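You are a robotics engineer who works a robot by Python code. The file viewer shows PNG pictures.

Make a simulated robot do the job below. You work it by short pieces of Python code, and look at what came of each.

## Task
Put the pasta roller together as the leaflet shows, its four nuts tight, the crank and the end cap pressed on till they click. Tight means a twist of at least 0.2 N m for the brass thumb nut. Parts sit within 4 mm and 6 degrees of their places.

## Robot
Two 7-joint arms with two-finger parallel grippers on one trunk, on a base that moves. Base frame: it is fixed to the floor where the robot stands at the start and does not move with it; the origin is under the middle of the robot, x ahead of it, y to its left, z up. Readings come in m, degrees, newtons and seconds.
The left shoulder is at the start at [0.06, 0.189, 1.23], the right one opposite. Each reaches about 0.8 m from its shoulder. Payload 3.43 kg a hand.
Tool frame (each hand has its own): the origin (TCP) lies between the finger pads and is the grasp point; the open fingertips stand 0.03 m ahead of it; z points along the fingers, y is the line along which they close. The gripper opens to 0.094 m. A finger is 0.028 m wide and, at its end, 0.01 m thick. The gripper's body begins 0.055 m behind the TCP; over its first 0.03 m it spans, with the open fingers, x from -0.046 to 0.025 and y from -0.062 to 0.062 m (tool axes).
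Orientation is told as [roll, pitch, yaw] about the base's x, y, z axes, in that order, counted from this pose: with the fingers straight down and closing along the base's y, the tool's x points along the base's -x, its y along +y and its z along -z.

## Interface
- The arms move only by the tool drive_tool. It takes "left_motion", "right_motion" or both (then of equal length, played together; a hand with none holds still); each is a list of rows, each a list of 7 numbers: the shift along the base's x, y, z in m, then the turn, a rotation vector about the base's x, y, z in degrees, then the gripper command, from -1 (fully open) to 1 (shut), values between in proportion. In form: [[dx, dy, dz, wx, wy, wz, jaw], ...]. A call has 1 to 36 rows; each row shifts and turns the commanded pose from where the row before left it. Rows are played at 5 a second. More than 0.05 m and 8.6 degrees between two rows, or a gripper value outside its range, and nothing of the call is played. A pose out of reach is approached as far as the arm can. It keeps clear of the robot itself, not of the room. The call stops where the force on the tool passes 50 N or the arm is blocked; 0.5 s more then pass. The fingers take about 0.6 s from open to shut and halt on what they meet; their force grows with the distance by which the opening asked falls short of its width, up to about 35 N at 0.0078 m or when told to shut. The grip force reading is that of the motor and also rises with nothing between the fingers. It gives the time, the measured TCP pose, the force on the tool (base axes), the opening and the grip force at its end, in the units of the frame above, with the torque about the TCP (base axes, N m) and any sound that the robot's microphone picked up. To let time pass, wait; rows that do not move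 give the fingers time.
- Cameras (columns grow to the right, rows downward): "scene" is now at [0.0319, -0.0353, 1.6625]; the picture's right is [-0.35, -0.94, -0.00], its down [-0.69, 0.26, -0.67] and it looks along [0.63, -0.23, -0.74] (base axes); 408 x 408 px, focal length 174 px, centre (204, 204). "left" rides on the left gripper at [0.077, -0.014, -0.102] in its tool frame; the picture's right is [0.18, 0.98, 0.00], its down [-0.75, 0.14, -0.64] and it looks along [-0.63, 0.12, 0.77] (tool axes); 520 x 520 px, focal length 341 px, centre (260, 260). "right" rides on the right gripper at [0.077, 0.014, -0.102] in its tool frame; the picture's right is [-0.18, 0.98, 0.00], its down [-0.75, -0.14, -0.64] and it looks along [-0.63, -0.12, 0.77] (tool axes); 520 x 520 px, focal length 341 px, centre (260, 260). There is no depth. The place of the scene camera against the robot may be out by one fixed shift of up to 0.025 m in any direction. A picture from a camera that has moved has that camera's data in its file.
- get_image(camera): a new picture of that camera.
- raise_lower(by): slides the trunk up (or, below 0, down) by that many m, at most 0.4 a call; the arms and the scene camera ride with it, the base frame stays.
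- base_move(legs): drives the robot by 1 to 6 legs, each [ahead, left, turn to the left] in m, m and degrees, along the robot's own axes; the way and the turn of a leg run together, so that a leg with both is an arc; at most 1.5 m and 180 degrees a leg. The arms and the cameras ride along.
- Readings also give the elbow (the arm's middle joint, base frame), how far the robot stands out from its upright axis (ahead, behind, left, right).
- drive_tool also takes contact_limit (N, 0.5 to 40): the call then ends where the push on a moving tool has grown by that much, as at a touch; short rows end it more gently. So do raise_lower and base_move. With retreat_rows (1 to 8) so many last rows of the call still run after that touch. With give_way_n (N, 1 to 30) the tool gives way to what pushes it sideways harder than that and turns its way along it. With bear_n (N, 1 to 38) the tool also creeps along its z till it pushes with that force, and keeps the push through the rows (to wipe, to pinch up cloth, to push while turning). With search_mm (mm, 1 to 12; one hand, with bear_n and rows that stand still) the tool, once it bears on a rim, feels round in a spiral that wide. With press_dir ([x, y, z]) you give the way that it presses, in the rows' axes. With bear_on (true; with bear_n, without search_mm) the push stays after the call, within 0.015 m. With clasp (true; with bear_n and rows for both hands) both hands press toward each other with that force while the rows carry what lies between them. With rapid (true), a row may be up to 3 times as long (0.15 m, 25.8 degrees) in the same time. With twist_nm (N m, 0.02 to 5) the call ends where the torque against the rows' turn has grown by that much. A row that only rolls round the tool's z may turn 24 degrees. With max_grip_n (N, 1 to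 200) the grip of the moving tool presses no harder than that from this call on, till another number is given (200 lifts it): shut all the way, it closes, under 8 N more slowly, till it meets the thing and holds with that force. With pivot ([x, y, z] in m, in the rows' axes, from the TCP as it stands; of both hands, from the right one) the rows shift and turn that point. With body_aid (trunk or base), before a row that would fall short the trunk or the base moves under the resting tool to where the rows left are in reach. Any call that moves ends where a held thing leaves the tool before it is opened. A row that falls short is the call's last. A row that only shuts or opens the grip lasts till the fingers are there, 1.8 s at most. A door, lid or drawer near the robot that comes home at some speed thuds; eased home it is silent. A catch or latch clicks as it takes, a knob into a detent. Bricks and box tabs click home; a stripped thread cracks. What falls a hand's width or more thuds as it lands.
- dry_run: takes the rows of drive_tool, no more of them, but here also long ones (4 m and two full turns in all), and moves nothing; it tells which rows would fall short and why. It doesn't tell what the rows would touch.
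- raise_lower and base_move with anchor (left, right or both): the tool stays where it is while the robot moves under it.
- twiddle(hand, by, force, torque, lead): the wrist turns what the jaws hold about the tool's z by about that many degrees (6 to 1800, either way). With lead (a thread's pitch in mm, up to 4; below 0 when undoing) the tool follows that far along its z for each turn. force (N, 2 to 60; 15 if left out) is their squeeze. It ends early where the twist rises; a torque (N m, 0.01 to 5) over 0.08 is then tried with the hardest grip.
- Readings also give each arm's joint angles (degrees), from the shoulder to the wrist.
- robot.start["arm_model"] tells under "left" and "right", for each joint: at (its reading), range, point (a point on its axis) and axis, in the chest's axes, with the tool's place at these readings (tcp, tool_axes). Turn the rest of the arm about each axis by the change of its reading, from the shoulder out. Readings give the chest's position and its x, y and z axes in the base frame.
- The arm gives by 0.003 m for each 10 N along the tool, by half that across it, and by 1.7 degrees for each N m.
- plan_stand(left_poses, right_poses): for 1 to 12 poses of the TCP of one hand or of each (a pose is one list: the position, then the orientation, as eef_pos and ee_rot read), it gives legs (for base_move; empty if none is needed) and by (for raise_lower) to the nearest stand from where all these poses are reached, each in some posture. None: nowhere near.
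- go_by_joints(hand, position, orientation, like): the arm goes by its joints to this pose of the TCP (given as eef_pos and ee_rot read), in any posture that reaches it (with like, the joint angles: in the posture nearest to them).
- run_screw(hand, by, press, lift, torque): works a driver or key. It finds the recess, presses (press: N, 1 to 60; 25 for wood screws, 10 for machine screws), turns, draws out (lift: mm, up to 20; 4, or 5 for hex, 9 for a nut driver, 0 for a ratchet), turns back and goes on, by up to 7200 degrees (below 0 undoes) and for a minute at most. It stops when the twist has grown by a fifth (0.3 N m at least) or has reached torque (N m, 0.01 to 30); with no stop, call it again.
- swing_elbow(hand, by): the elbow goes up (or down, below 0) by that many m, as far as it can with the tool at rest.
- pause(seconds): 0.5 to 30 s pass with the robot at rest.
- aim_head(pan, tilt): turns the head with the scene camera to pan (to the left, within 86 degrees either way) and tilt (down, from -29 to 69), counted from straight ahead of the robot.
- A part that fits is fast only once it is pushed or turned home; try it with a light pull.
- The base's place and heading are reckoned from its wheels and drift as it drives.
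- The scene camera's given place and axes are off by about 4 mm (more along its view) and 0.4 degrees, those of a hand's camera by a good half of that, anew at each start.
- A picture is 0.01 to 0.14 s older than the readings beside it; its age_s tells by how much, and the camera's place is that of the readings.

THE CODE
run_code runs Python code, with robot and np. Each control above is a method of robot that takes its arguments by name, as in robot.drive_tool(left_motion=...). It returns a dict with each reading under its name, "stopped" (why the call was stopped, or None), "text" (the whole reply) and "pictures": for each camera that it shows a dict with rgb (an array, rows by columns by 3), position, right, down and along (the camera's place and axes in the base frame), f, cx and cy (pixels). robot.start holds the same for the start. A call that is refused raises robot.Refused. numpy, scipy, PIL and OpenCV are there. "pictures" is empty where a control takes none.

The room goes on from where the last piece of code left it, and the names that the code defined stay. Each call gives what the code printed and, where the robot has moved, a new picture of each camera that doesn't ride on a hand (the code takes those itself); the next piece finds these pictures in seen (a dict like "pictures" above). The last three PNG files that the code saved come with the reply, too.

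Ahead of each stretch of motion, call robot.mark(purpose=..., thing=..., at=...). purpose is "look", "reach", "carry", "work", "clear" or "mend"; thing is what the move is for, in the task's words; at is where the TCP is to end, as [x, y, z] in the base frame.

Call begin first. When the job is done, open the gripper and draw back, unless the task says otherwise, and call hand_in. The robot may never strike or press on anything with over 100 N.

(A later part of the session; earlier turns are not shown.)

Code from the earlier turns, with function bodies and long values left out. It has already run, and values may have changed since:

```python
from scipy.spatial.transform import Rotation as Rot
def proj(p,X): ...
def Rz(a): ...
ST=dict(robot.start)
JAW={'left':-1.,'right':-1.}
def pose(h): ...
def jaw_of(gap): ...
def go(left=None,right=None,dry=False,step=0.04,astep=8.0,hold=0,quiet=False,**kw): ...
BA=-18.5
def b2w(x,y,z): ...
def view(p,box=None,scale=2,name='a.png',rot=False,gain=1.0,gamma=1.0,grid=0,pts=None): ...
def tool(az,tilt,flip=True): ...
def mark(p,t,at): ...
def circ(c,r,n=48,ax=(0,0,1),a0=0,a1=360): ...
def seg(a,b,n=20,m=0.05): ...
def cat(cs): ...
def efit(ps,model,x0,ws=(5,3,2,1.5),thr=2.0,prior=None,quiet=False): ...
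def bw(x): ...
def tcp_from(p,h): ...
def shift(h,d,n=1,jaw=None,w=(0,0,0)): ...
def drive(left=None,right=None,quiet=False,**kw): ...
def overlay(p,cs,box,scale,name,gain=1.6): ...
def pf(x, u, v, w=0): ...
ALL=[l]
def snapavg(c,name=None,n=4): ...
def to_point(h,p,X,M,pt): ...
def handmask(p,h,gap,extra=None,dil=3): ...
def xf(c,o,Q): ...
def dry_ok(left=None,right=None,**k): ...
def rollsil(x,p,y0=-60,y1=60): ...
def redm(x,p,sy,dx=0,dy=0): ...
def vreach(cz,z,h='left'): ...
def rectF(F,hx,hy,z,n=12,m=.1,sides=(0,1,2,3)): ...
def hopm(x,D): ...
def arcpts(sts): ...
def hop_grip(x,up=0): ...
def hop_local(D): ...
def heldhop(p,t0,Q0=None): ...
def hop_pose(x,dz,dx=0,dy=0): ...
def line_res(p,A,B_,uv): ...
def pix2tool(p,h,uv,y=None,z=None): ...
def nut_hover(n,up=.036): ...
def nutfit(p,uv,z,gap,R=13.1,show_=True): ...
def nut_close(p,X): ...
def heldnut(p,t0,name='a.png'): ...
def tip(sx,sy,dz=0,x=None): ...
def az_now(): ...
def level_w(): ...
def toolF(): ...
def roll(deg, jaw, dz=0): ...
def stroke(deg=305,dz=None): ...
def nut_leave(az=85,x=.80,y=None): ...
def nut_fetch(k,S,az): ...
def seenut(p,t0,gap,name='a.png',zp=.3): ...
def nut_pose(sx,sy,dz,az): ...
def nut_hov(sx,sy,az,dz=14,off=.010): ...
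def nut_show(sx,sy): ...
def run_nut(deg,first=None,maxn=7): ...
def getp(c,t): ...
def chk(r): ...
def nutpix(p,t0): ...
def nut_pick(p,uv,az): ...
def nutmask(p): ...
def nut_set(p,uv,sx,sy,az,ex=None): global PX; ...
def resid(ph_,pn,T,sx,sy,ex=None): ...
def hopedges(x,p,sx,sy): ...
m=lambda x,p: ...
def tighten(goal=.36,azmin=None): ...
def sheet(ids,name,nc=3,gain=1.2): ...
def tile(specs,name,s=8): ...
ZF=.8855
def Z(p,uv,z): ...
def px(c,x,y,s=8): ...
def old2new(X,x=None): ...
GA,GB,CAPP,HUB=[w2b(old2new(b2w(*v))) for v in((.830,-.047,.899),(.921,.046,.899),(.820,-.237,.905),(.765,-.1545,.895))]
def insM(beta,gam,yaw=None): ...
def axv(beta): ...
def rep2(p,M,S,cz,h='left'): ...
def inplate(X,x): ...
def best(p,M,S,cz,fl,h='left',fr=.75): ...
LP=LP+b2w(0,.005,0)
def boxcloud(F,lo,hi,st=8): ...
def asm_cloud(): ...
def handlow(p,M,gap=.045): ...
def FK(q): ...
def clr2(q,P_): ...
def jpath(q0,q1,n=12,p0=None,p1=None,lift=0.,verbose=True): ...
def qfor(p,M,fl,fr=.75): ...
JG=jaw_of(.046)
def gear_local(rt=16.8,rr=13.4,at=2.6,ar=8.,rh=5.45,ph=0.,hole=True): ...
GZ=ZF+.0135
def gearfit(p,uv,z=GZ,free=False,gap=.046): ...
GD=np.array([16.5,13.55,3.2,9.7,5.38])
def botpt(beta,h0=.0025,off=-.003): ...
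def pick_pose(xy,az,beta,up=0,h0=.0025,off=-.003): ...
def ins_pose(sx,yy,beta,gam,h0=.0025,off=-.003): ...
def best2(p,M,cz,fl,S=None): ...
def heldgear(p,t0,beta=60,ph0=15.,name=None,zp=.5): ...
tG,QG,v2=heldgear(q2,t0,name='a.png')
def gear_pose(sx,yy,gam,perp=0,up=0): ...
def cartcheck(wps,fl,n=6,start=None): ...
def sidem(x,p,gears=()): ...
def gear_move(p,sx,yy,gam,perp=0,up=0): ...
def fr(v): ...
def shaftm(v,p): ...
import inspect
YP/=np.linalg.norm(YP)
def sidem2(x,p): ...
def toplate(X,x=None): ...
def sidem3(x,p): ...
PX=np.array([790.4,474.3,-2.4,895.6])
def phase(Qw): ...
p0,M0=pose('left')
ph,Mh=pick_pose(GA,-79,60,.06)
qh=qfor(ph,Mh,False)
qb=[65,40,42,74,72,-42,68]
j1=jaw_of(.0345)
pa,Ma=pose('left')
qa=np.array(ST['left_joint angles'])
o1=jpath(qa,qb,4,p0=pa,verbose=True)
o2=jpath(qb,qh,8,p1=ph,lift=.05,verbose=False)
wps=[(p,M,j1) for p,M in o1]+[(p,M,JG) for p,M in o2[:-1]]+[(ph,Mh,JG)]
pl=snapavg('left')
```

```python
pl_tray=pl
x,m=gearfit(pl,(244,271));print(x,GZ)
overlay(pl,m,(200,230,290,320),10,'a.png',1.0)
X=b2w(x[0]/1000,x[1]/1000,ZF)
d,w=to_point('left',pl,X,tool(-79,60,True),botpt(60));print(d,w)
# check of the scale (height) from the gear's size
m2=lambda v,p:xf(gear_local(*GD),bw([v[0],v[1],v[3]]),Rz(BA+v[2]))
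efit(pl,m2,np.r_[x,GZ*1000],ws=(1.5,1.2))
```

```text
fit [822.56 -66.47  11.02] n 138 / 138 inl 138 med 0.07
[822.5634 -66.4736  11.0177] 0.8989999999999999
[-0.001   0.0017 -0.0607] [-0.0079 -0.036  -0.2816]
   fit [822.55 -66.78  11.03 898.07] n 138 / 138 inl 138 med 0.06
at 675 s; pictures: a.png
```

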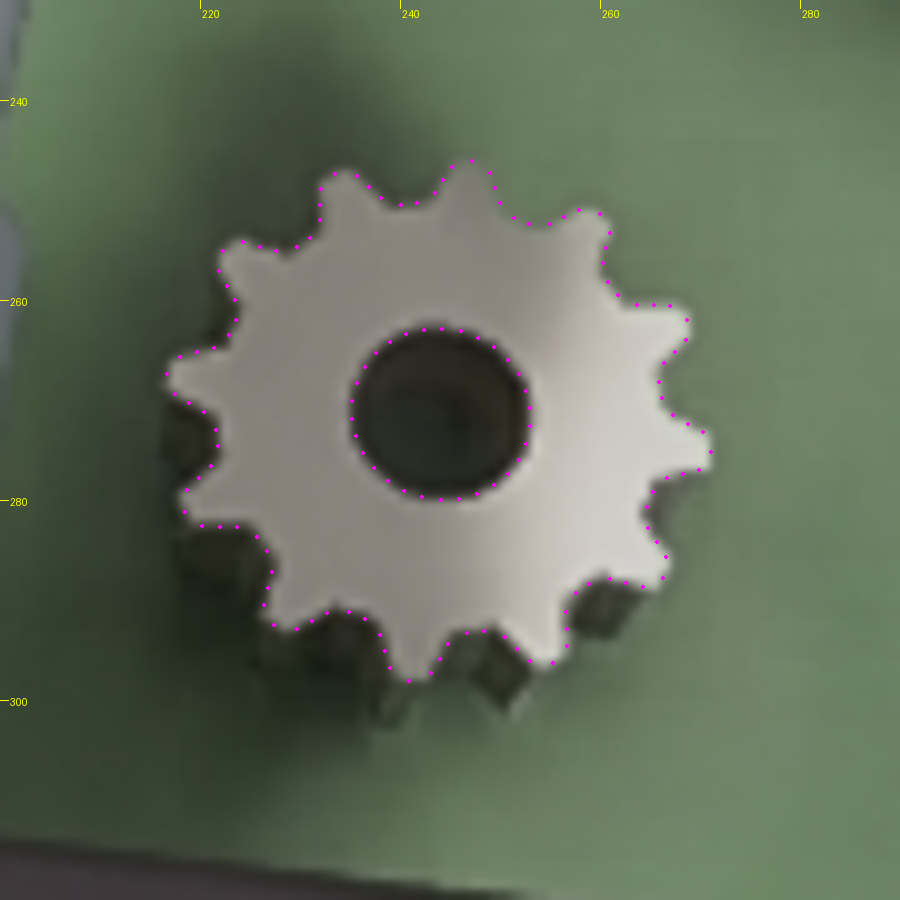

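```python
p0=pose('left')[0];mark('reach','second gear',p0+d)
d1=d+np.array([0,0,.018])
chk(drive(left=shift('left',d1,3,w=w),quiet=True))
r=drive(left=shift('left',[0,0,-.018],4),contact_limit=5)
print(clr2(ST['left_joint angles'],LP))
pl=snapavg('left');x2,m=gearfit(pl,proj(pl,b2w(x[0]/1000,x[1]/1000,GZ)));overlay(pl,m,(150,140,370,340),4.5,'a.png',1.2)
v=efit(pl,m2,np.r_[x2,GZ*1000],ws=(1.5,1.2));a,B=tcp_from(pl,'left');print(B.T@(bw([v[0],v[1],v[3]-13.5])-a),botpt(60))
```

```text
t 677.2 stopped: None
  left [ 0.7595 -0.3097  0.9142] [ 0.6 60.1 82.7] F [-0.7, 0.4, -0.1] T [0.01, -0.02, 0.0] gap 0.0458 gf 0.0 q [55.5, 86.7, 18.0, 49.2, 107.8, 48.2, 29.2]
  > left joints allow a turn about the tool's z of: [220.0, -140.0]
  > stops so far: 3, the hardest at 61 N
0.04100559676979702
   fit [823.66 -65.9   11.05] n 138 / 138 inl 138 med 0.14
   fit [823.65 -66.23  11.04 898.33] n 138 / 138 inl 138 med 0.09
[-0.0158 -0.0002  0.0278] [-0.0167  0.0006  0.0278]
at 677 s; pictures: scene, a.png
```

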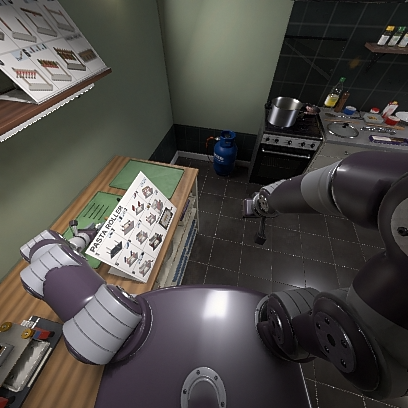

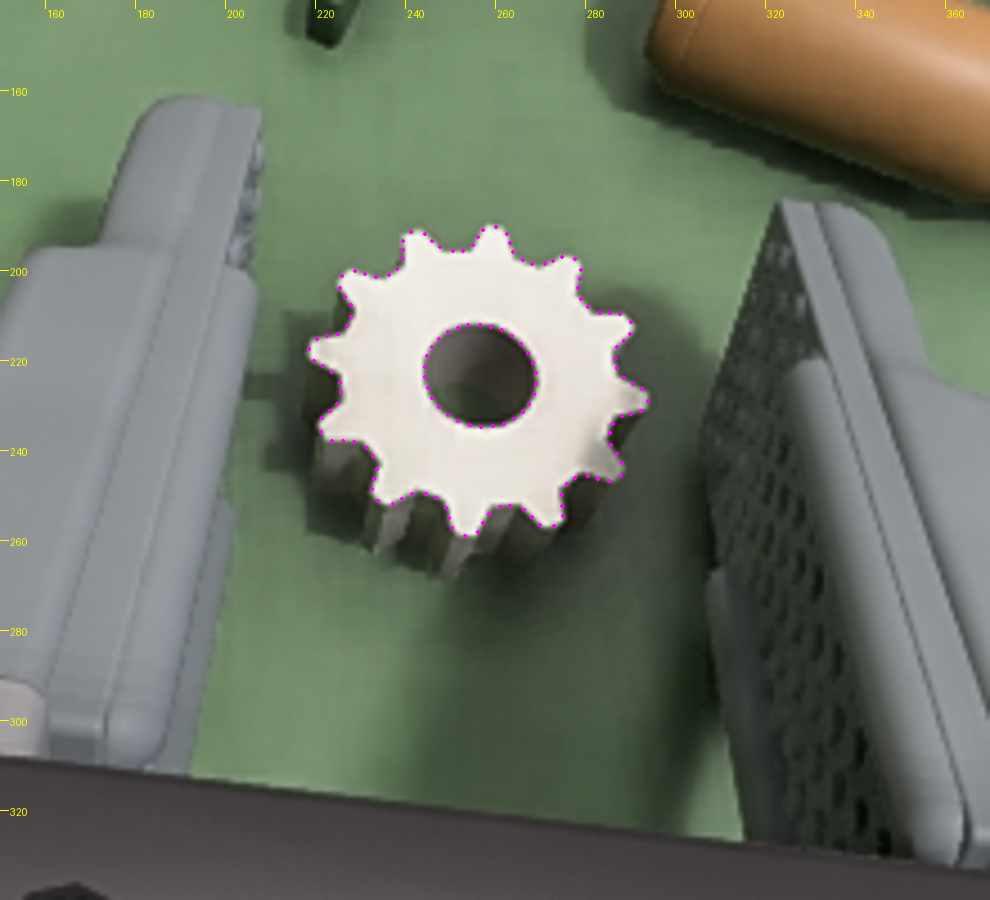

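```python
r=drive(left=shift('left',[0,0,0],1,jaw=1.)+shift('left',[0,0,0],2,jaw=1.),max_grip_n=25)
pl=snapavg('left');t,Q,v=heldgear(pl,tG,60,ph0=0.,name='a.png');print(t,v)
```

```text
t 678.6 stopped: None
  left [ 0.7592 -0.3094  0.9145] [ 0.3 59.9 82.9] F [-0.2, -0.3, 0.6] T [-0.02, 0.01, 0.0] gap 0.028 gf 22.7 q [55.3, 86.1, 18.5, 49.6, 108.9, 47.9, 28.4]
  > left joints allow a turn about the tool's z of: [220.0, -140.0]
  > stops so far: 3, the hardest at 61 N
   fit [ 1.32  0.02  0.2   0.37 -0.04  0.15] n 103 / 138 inl 101 med 0.11
[-0.0043  0.0005  0.0214] [ 1.3185  0.0239  0.1996  0.3653 -0.0356  0.1484]
at 679 s; pictures: scene, a.png
```

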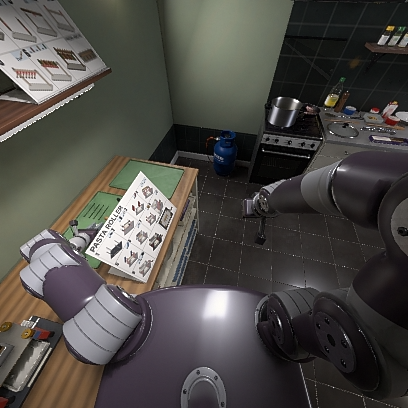

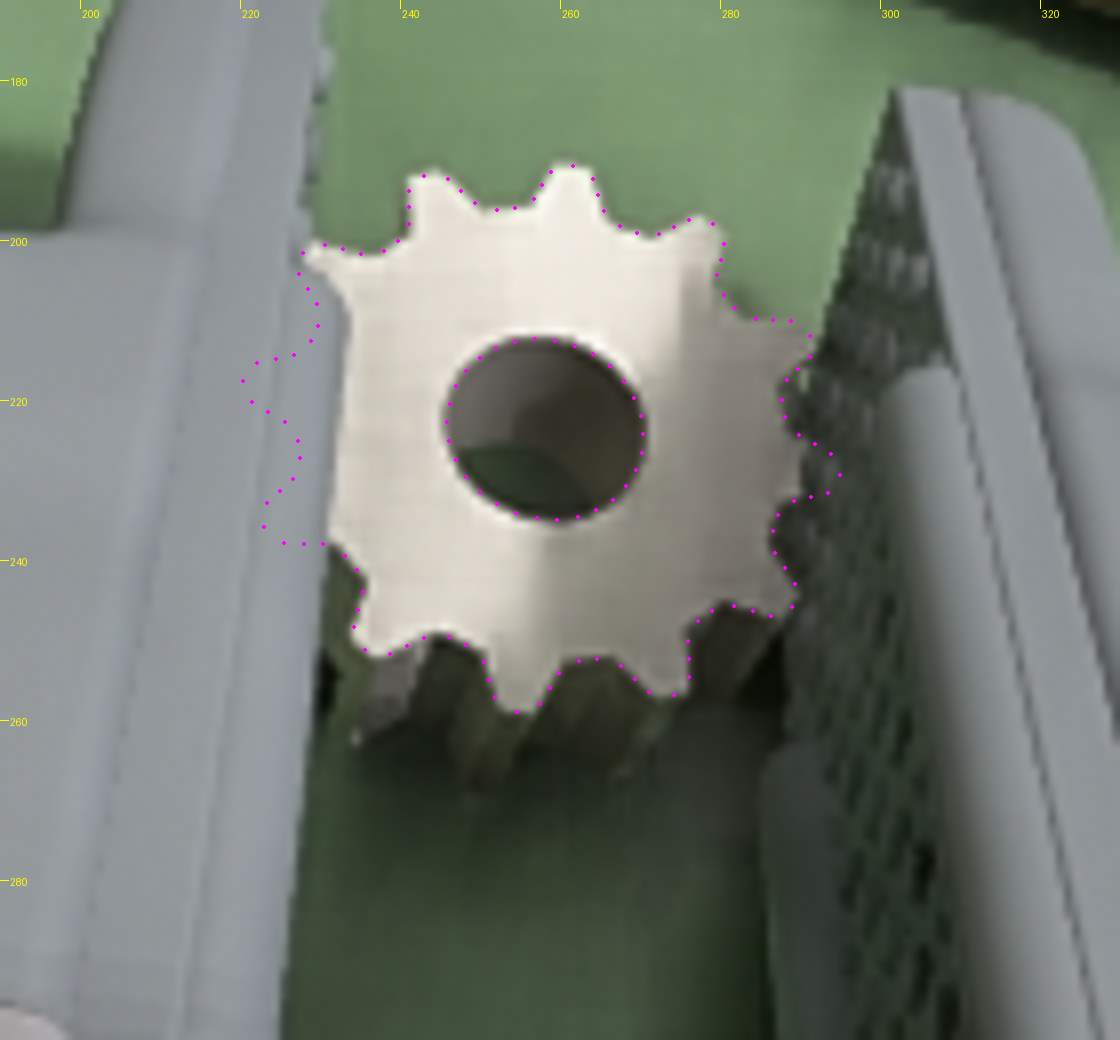

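```python
tG=t;tGb=t-Q[:,2]*.0135;QG=Q;print(tGb)
p0,M0=pose('left');pu=p0+np.array([0,0,.07]);qu=qfor(pu,M0,False)
pe,Me=gear_pose(-1,135,32);qe=qfor(pe,Me,True,.5);print(qu.round(),qe.round())
o1=jpath(qu,qb,8,p0=pu,lift=.05);o2=jpath(qb,qe,5,p1=pe)
for p,M in o2: print(toplate(p+M@tGb).round(1))
wps=[(pu,M0,1.)]+[(p,M,1.) for p,M in o1+o2[:-1]]+[(pe,Me,1.)]
dry_ok(left=wps,step=.045,astep=8.4)
```

```text
[-0.016   0.0004  0.0282]
[ 55.  68.  30.  55. 108.  47.  30.] [ 57.  46.  59.  85.  51. -69.  81.]
  0.12 [ 0.829 -0.016  0.984] arm-leaf 0.090 hand-leaf 0.131 hand-asm 0.234 arm-asm 0.210 low 0.954
  0.25 [0.84  0.027 0.988] arm-leaf 0.096 hand-leaf 0.132 hand-asm 0.215 arm-asm 0.208 low 0.954
  0.38 [0.851 0.074 0.995] arm-leaf 0.101 hand-leaf 0.126 hand-asm 0.201 arm-asm 0.199 low 0.958
  0.50 [0.863 0.124 1.004] arm-leaf 0.105 hand-leaf 0.122 hand-asm 0.176 arm-asm 0.181 low 0.963
  0.62 [0.874 0.174 1.014] arm-leaf 0.109 hand-leaf 0.126 hand-asm 0.145 arm-asm 0.166 low 0.972
  0.75 [0.884 0.223 1.027] arm-leaf 0.111 hand-leaf 0.136 hand-asm 0.124 arm-asm 0.156 low 0.982
  0.88 [0.892 0.267 1.043] arm-leaf 0.111 hand-leaf 0.150 hand-asm 0.104 arm-asm 0.146 low 0.997
  1.00 [0.898 0.306 1.063] arm-leaf 0.112 hand-leaf 0.167 hand-asm 0.078 arm-asm 0.143 low 1.018
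  0.20 [0.869 0.31  1.039] arm-leaf 0.078 hand-leaf 0.158 hand-asm 0.052 arm-asm 0.130 low 0.995
  0.40 [0.84  0.313 1.019] arm-leaf 0.050 hand-leaf 0.149 hand-asm 0.031 arm-asm 0.116 low 0.974
  0.60 [0.811 0.314 1.003] arm-leaf 0.029 hand-leaf 0.138 hand-asm 0.012 arm-asm 0.108 low 0.958
  0.80 [0.783 0.314 0.989] arm-leaf 0.017 hand-leaf 0.125 hand-asm 0.015 arm-asm 0.107 low 0.944
  1.00 [0.755 0.313 0.979] arm-leaf 0.018 hand-leaf 0.110 hand-asm 0.016 arm-asm 0.115 low 0.934
[  91.9 -133.8  126.8]
[  63.9 -131.4  109.3]
[  37.  -130.8   95.1]
[  10.8 -132.    83.5]
[ -15. -135.   74.]
23 rows; every row is in reach
at 679 s; pictures: scene
```

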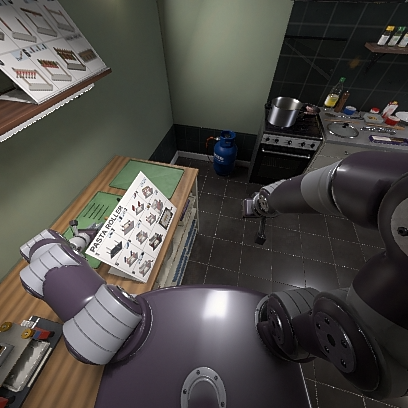

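```python
pw,Mw=gear_pose(0,136,50,up=38);qw=qfor(pw,Mw,True,.5)
pe,Me=gear_pose(-1,134.5,32)
o2=jpath(qb,qw,4,p1=pw)
for p,M in o2: print(toplate(p+M@tGb).round(1))
cartcheck([(pe,Me)],True,4,start=(pw,Mw))
for fr in(.2,.4,.6,.75,1): q=qfor(pe,Me,True,fr);print(fr,q.round(),clr2(q,LP))
wps=[(pu,M0,1.)]+[(p,M,1.) for p,M in o1+o2[:-1]]+[(pw,Mw,1.)]
dry_ok(left=wps,step=.045,astep=8.4)
```

```text
0.25 [0.868 0.305 1.05 ] arm-leaf 0.086 hand-leaf 0.150 hand-asm 0.057 arm-asm 0.140 low 1.006
  0.50 [0.837 0.306 1.039] arm-leaf 0.060 hand-leaf 0.132 hand-asm 0.035 arm-asm 0.133 low 0.993
  0.75 [0.806 0.308 1.029] arm-leaf 0.038 hand-leaf 0.112 hand-asm 0.023 arm-asm 0.128 low 0.983
  1.00 [0.773 0.311 1.02 ] arm-leaf 0.022 hand-leaf 0.095 hand-asm 0.017 arm-asm 0.126 low 0.974
[  91.6 -138.7  137.5]
[  61.5 -138.8  127.8]
[  30.9 -137.9  119.3]
[  -0. -136.  112.]
   [0.769 0.311 1.01 ] [60, 42, 42, 100, 55, -54, 67] arm-leaf 0.017 hand-leaf 0.098 hand-asm 0.012 low 0.964
   [0.764 0.312 1.   ] [59, 51, 35, 104, 51, -61, 76] arm-leaf 0.018 hand-leaf 0.102 hand-asm 0.011 low 0.953
   [0.76  0.313 0.989] [58, 51, 42, 99, 51, -66, 80] arm-leaf 0.018 hand-leaf 0.106 hand-asm 0.011 low 0.943
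   [0.755 0.313 0.979] [57, 60, 35, 102, 49, -73, 87] arm-leaf 0.015 hand-leaf 0.110 hand-asm 0.012 low 0.934
0.2 [ 57.  33.  82.  66.  55. -63.  74.] 0.01839449248527828
0.4 [ 57.  41.  67.  78.  52. -67.  79.] 0.018388766317430874
0.6 [ 57.  50.  53.  90.  51. -70.  83.] 0.018383659027103684
0.75 [ 57.  60.  35. 102.  49. -73.  87.] 0.01536382732023036
1 [ 57.  88. -17. 132.  48. -77.  92.] 0.011661174798939175
26 rows; every row is in reach
at 679 s; pictures: scene
```

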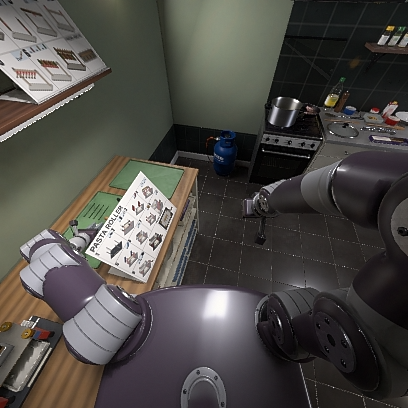

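```python
mark('carry','second gear to the front shaft',pe)
r=chk(go(left=wps,step=.045,astep=8.4))
print(clr2(ST['left_joint angles'],LP))
pl=snapavg('left');t,Q,v=heldgear(pl,tG,60,ph0=0.);
overlay(pl,sidem3(np.r_[PX,126.5,125],pl),(0,0,520,420),2.2,'a.png',1.5)
ps=snapavg('scene');view(ps,(0,160,200,408),4.5,'b.png',gain=1.2,grid=20,pts=LP[::7])
```

```text
t 684.3 stopped: None
  left [0.8331 0.0521 1.0216] [-43.6 -22.6  89.1] F [0.5, 0.4, -0.6] T [0.01, -0.04, -0.01] gap 0.028 gf 23.5 q [61.5, 25.4, 62.5, 84.6, 64.4, -44.5, 49.9]
  > left joints allow a turn about the tool's z of: [230.0, -140.0]
  > stops so far: 3, the hardest at 61 N
0.02879106574629211
   fit [ 0.41 -0.08 -1.03  0.15  0.01  0.08] n 88 / 138 inl 75 med 0.29
at 684 s; pictures: scene, a.png, b.png
```

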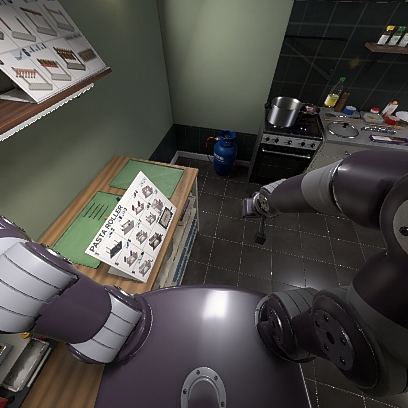

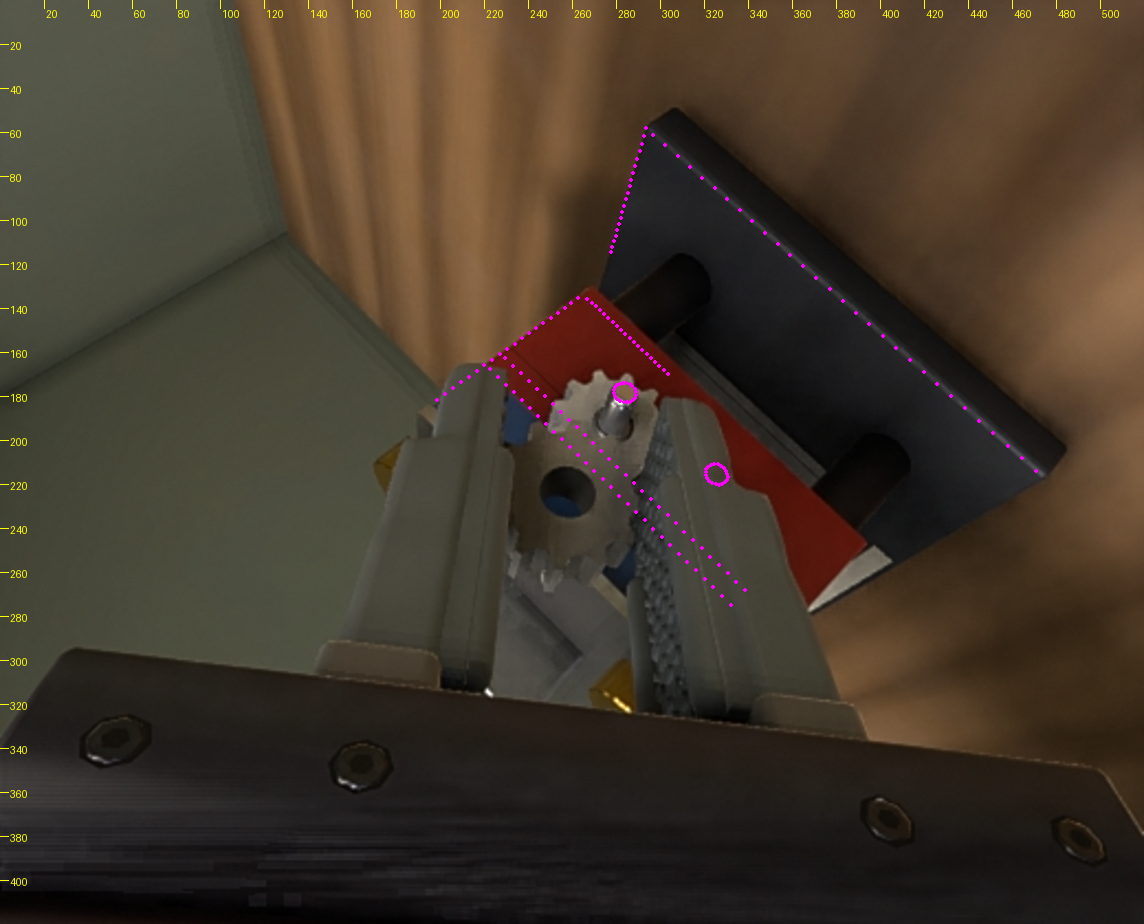

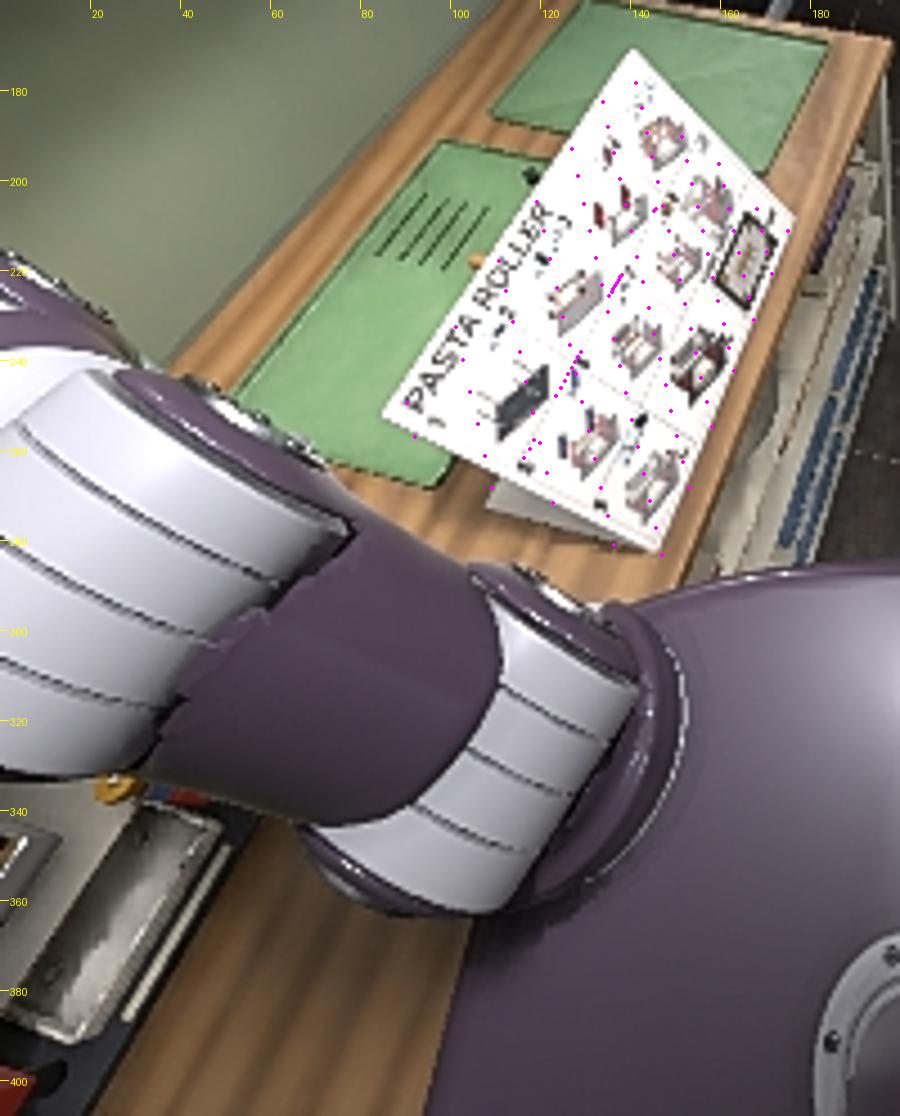

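```python
def sidem4(x,p,front=False):
    F=lambda u,v,w:pf(x,u,v,w);cs=[];ax=F(0,1,0)-F(0,0,0)
    cs+=[circ(F(15,-x[4],74),.0027,24,ax=ax)]
    if front: cs+=[circ(F(-15,-x[5],74),.0027,24,ax=ax)]
    cs+=[seg(F(-50,-95.6,36),F(54,-95.6,36),30,0),seg(F(56,-95.6,38),F(56,-95.6,78),20,0),seg(F(-72,-119.8,0),F(72,-119.8,0),30,0),seg(F(75,-119.8,0),F(75,-70,0),20,0)]
    return cat(cs)
handmask(pl,'left',.033,dil=1)
x=efit(pl,sidem4,np.r_[PX,125],ws=(3,2,1.5),prior=[0,0,.5,0,.3]);overlay(pl,sidem4(x,pl),(200,40,500,300),3.6,'a.png',1.5)
PX=x[:4].copy()
d,w=gear_move(pl,-1,133.5,31);print(d,w)
r=chk(drive(left=shift('left',d,4,w=w)))
print(clr2(ST['left_joint angles'],LP))
pl=snapavg('left');t,Q,v=heldgear(pl,tG,60,ph0=0.);handmask(pl,'left',.033,dil=1)
overlay(pl,sidem4(np.r_[x,127],pl,True),(150,60,450,340),3.6,'b.png',1.6)
```

```text
fit [789.47 471.48  -2.43 897.22 125.41] n 119 / 124 inl 100 med 0.28
[-0.0204  0.0029 -0.0413] [ -6.8873 -18.1228   0.1025]
t 685.4 stopped: None
  left [0.8108 0.0536 0.9802] [-62.6 -15.   95.2] F [0.5, -0.6, 0.6] T [-0.02, 0.0, 0.0] gap 0.028 gf 23.4 q [56.1, 35.9, 76.6, 71.4, 53.8, -65.9, 76.8]
  > left joints allow a turn about the tool's z of: [260.0, -100.0]
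  > stops so far: 3, the hardest at 61 N
0.016174774905392514
   fit [ 0.06  0.   -0.04  0.14  0.93 -0.28] n 109 / 138 inl 92 med 0.23
at 685 s; pictures: scene, a.png, b.png
```

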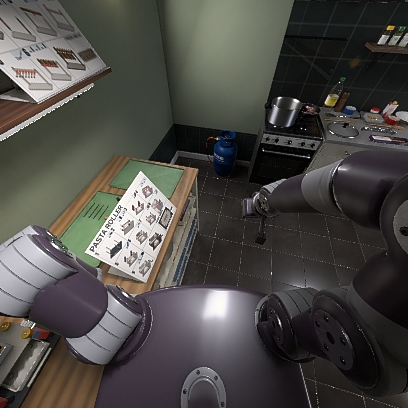

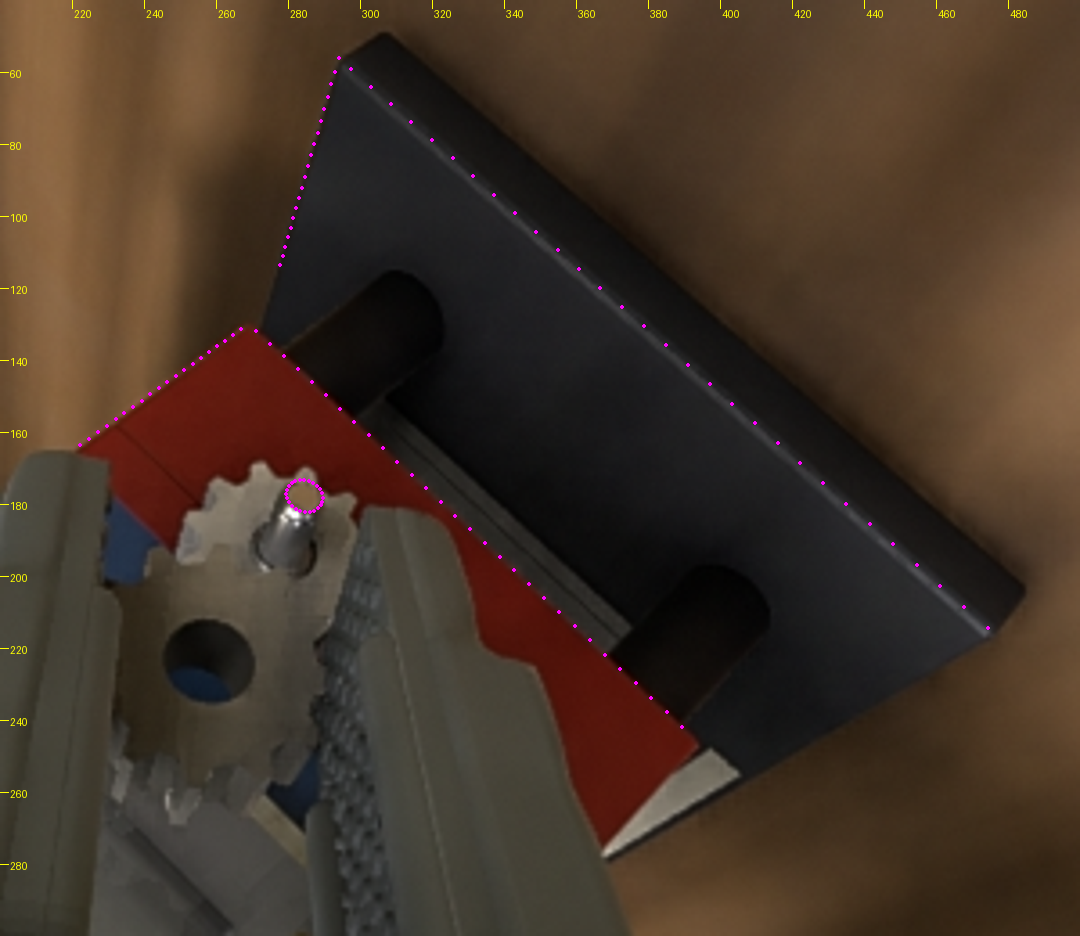

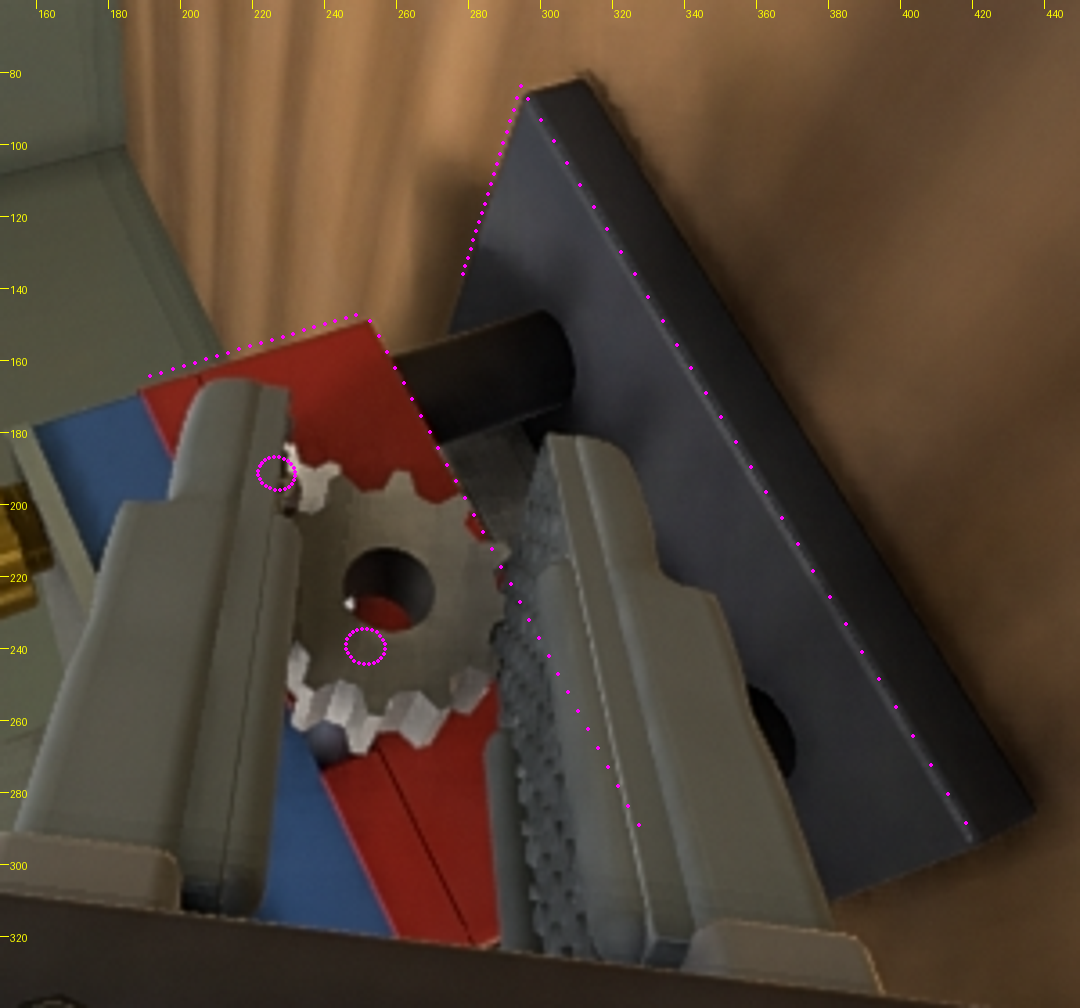

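```python
def sidem5(x,p):
    F=lambda u,v,w:pf(x,u,v,w)
    return cat([seg(F(20,-95.6,36),F(54,-95.6,36),20,0),seg(F(56,-95.6,38),F(56,-95.6,96),30,0),seg(F(-72,-119.8,0),F(72,-119.8,0),30,0),seg(F(75,-119.8,0),F(75,-70,0),20,0),seg(F(-75,-119.8,0),F(-75,-105,0),10,0),seg(F(-50,-95.6,72),F(-32,-95.6,72),12,0)])
def sidem6(x,p):
    F=lambda u,v,w:pf(x,u,v,w)
    return cat([seg(F(20,-95.6,36),F(54,-95.6,36),20,0),seg(F(56,-95.6,38),F(56,-95.6,96),30,0),seg(F(-72,-119.8,0),F(72,-119.8,0),30,0),seg(F(75,-119.8,0),F(75,-70,0),20,0),seg(F(-75,-119.8,0),F(-75,-105,0),10,0),seg(F(-50,-95.6,x[4]),F(-32,-95.6,x[4]),12,0),seg(F(38,-95.6,x[4]),F(54,-95.6,x[4]),12,0)])
x=efit(pl,sidem6,np.r_[PX,79],ws=(3,2,1.5),prior=[0,0,.5,0,.3]);overlay(pl,cat([sidem6(x,pl),circ(pf(x,-15,-127,74),.0027,20,ax=YP),circ(pf(x,-15,-95.6,74),.005,20,ax=YP)]),(150,60,450,340),3.6,'b.png',1.6)
a,B=tcp_from(pl,'left');print(toplate(a+B@tGb,x),toplate(a+B@tG,x))
overlay(pl,cat([circ(pf(x,-15,-127,74),.0027,20,ax=YP),circ(pf(x,-15,-95.6,74),.005,20,ax=YP)]),(220,195,290,285),11,'a.png',2.0)
```

```text
fit [787.68 472.31  -1.97 896.68  80.47] n 116 / 134 inl 96 med 0.2
[ -15.8755 -136.4135   75.4985] [ -16.0759 -149.9116   75.3905]
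at 685 s; pictures: b.png, a.png
```

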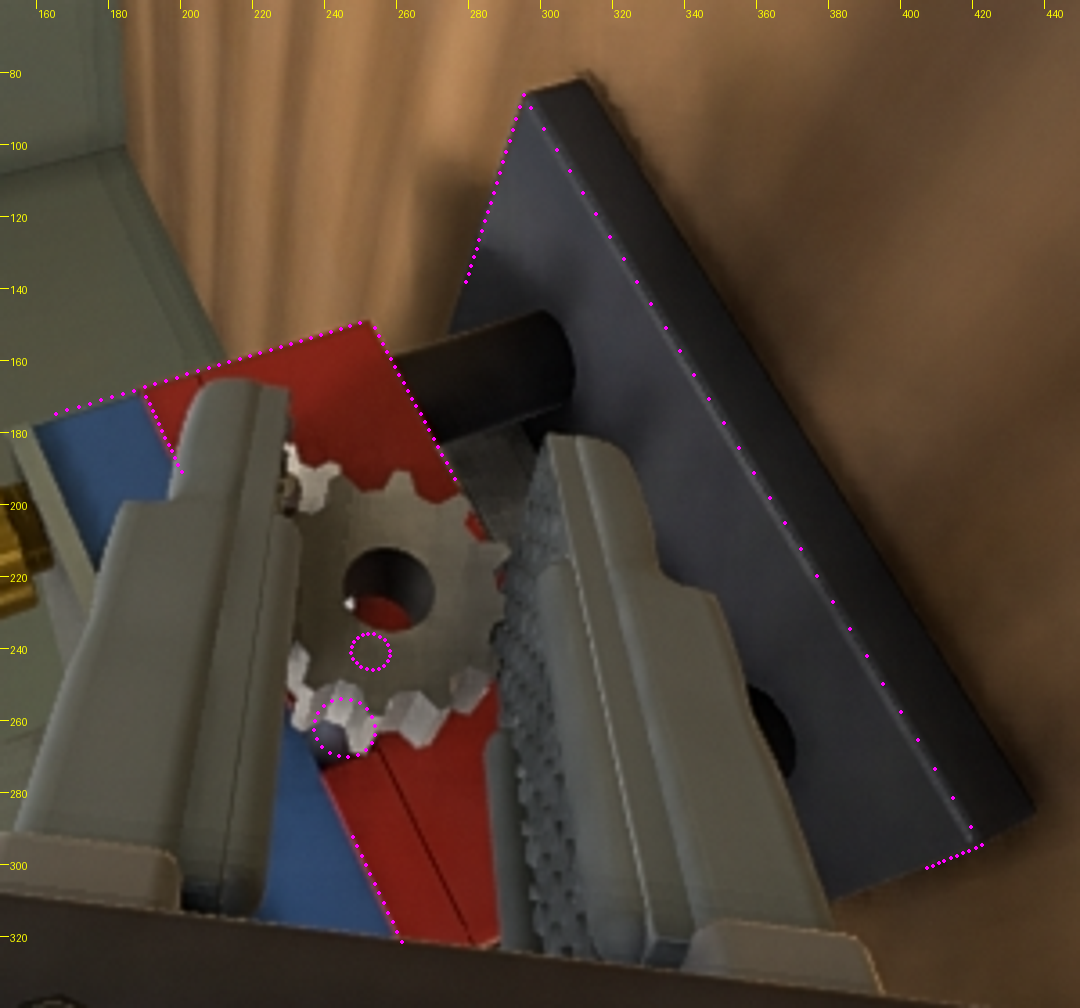

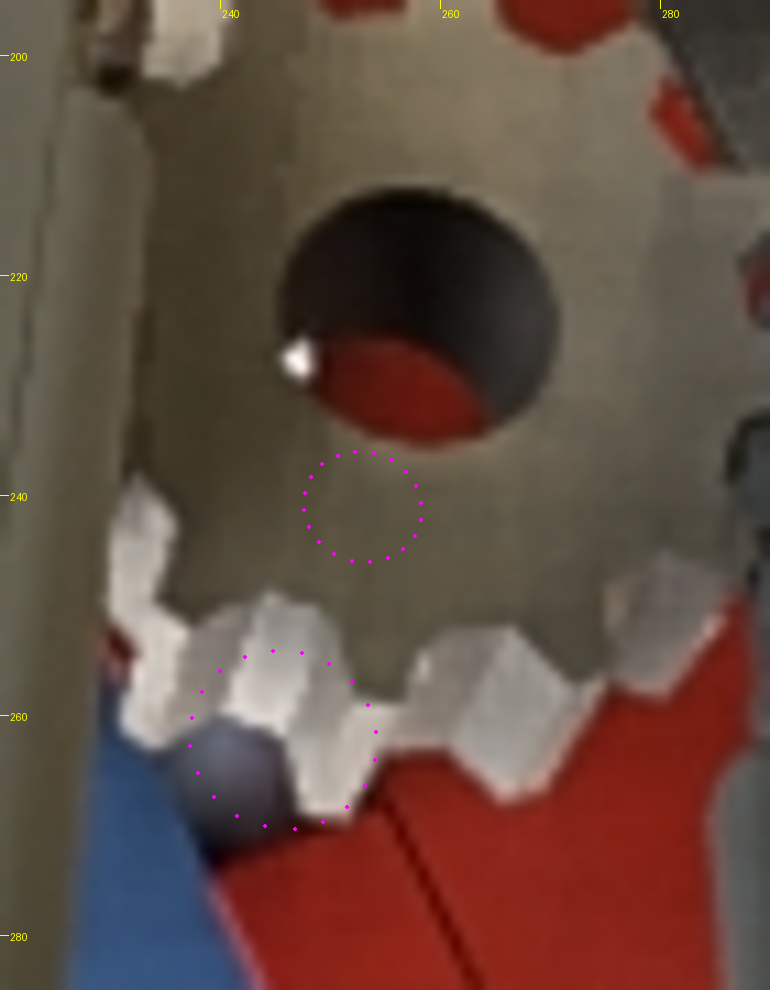

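```python
PX=x[:4].copy();YP=pf(PX,0,1,0)-pf(PX,0,0,0);YP/=np.linalg.norm(YP);XP=np.cross(YP,[0,0,1.])
a,B=tcp_from(pl,'left');rows=[];pa_,Ma_=a,B
for yy,g in((133,31),(129,31),(125,30),(121,26),(117,21),(113,16),(110,15),(107,15),(103,15),(99,15),(95,15),(92,15)):
    M=insM(60,g);p=pf(PX,-15,-yy,74.5)-M@tGb
    rows.append(list(p-pa_)+list(np.degrees(Rot.from_matrix(M@Ma_.T).as_rotvec()))+[1.]);pa_,Ma_=p,M
print(np.round(rows[:6],4))
r=drive(left=rows,contact_limit=6)
print(clr2(ST['left_joint angles'],LP));F=np.array(ST['left_contact_force']);print(F@XP,F@YP,F[2])
pl=snapavg('left');a,B=tcp_from(pl,'left');print(toplate(a+B@tGb))
view(pl,(160,140,360,340),5,'a.png',gain=1.6,grid=20);view(pl,(230,195,290,255),16,'b.png',gain=2.0,grid=5)
```

```text
[[ 0.0023  0.0027 -0.0009 -0.1362  0.1023  0.6323  1.    ]
 [ 0.0014  0.0037  0.      0.      0.      0.      1.    ]
 [ 0.0013  0.0038 -0.0002 -0.3497 -0.9369 -0.      1.    ]
 [ 0.0009  0.0039 -0.001  -1.3987 -3.7475  0.      1.    ]
 [ 0.0008  0.004  -0.0013 -1.7484 -4.6844  0.      1.    ]
 [ 0.0009  0.0039 -0.0013 -1.7484 -4.6844  0.      1.    ]]
t 688.2 stopped: None
  left [0.8263 0.0921 0.9744] [-77.   -7.2  98.5] F [-2.1, -2.5, 0.3] T [0.03, -0.06, -0.08] gap 0.028 gf 23.6 q [64.6, 46.2, 81.7, 60.5, 43.3, -83.1, 88.5]
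  > left joints allow a turn about the tool's z of: [270.0, -80.0]
  > stops so far: 3, the hardest at 61 N
0.0574367239225489
-1.0932464589527513 -3.076493487720602 0.3
[-13.6206 -93.7723  72.4053]
at 688 s; pictures: scene, a.png, b.png
```

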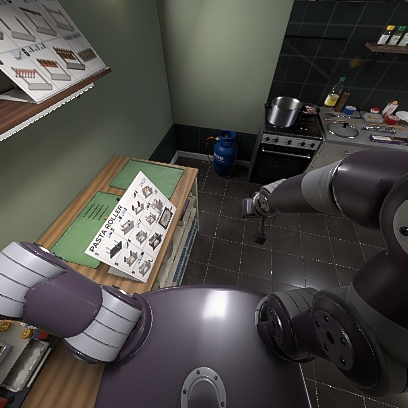

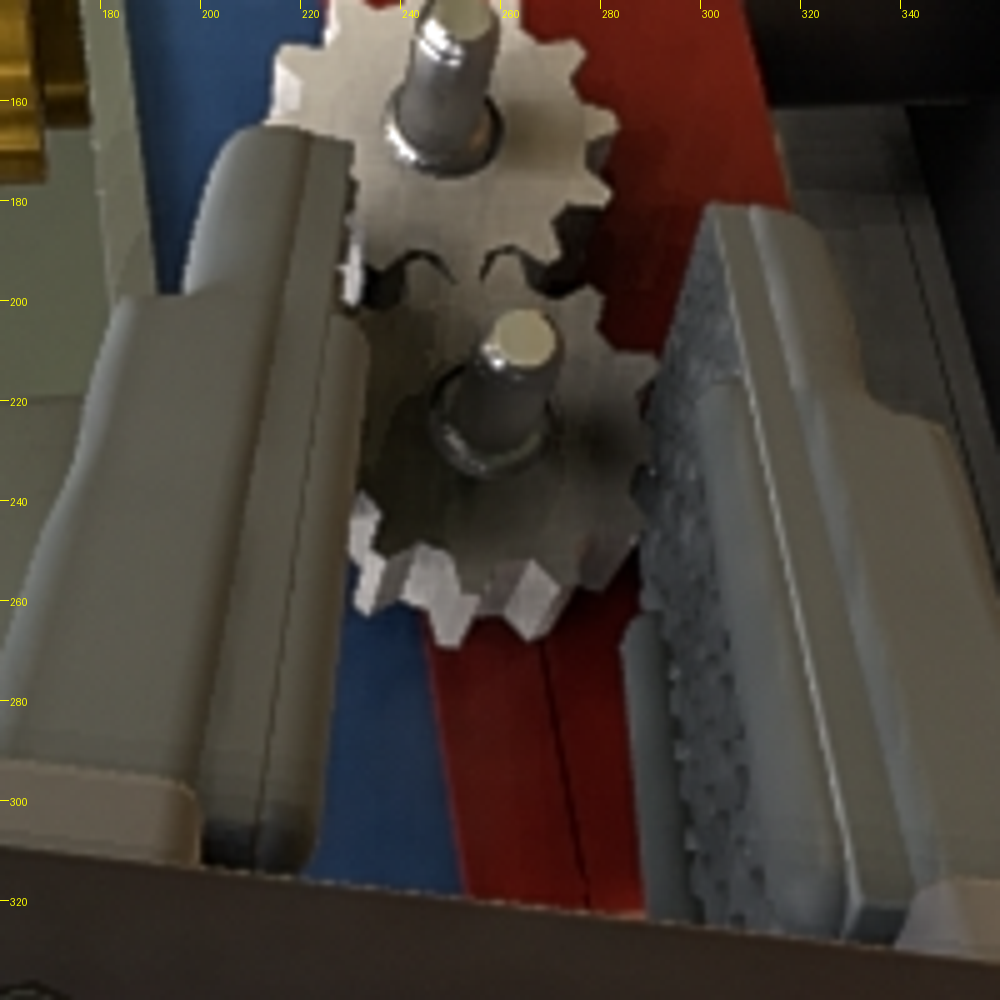

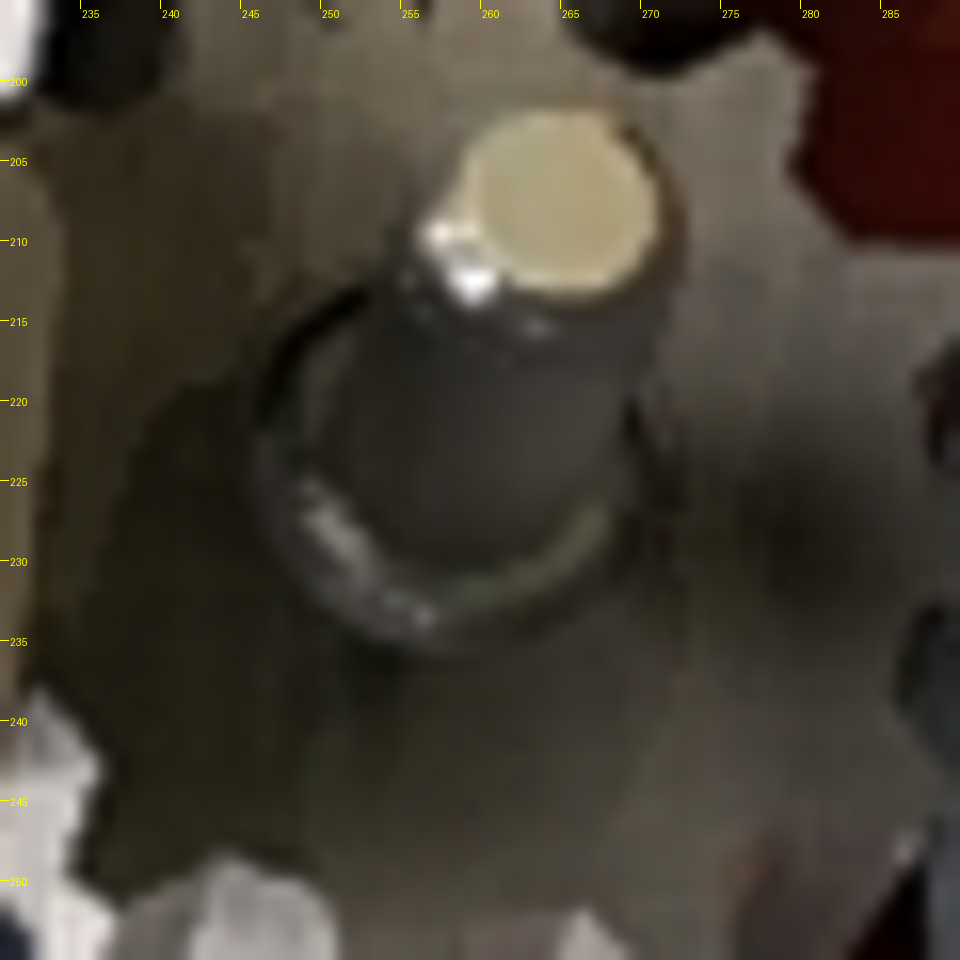

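```python
pl_g2=pl
view(pl_tray,(300,35,370,100),14,'a.png',gain=2.2,grid=10)
view(pl_tray,(260,135,420,240),7,'b.png',gain=1.1,grid=10)
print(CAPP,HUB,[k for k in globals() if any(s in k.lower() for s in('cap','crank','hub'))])
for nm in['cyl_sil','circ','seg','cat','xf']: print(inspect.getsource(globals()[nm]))
print(len(ALL),[(i,p['cam'],p['t']) for i,p in enumerate(ALL)][-40:])
```

```text
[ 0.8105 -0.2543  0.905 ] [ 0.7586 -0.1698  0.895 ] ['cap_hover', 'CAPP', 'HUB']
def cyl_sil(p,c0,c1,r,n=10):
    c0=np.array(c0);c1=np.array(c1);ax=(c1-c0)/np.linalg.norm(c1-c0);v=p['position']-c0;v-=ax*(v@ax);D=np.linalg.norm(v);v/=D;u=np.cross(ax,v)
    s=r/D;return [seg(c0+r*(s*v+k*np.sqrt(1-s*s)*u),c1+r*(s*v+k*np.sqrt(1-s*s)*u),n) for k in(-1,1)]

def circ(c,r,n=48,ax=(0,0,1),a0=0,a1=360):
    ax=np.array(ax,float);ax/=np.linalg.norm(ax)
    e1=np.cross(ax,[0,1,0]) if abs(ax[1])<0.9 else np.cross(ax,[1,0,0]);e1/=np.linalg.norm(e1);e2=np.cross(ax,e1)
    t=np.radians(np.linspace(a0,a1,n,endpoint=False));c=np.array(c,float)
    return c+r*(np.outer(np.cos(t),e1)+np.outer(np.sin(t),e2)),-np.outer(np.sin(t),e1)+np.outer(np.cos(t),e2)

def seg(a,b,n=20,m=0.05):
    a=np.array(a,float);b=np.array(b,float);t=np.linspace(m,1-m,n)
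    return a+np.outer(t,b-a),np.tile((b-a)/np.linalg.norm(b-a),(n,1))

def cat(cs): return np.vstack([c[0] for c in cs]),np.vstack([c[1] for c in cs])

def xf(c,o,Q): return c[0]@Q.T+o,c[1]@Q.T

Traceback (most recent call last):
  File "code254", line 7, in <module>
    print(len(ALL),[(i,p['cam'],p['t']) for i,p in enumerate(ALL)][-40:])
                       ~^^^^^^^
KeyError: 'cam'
at 688 s; pictures: a.png, b.png
```

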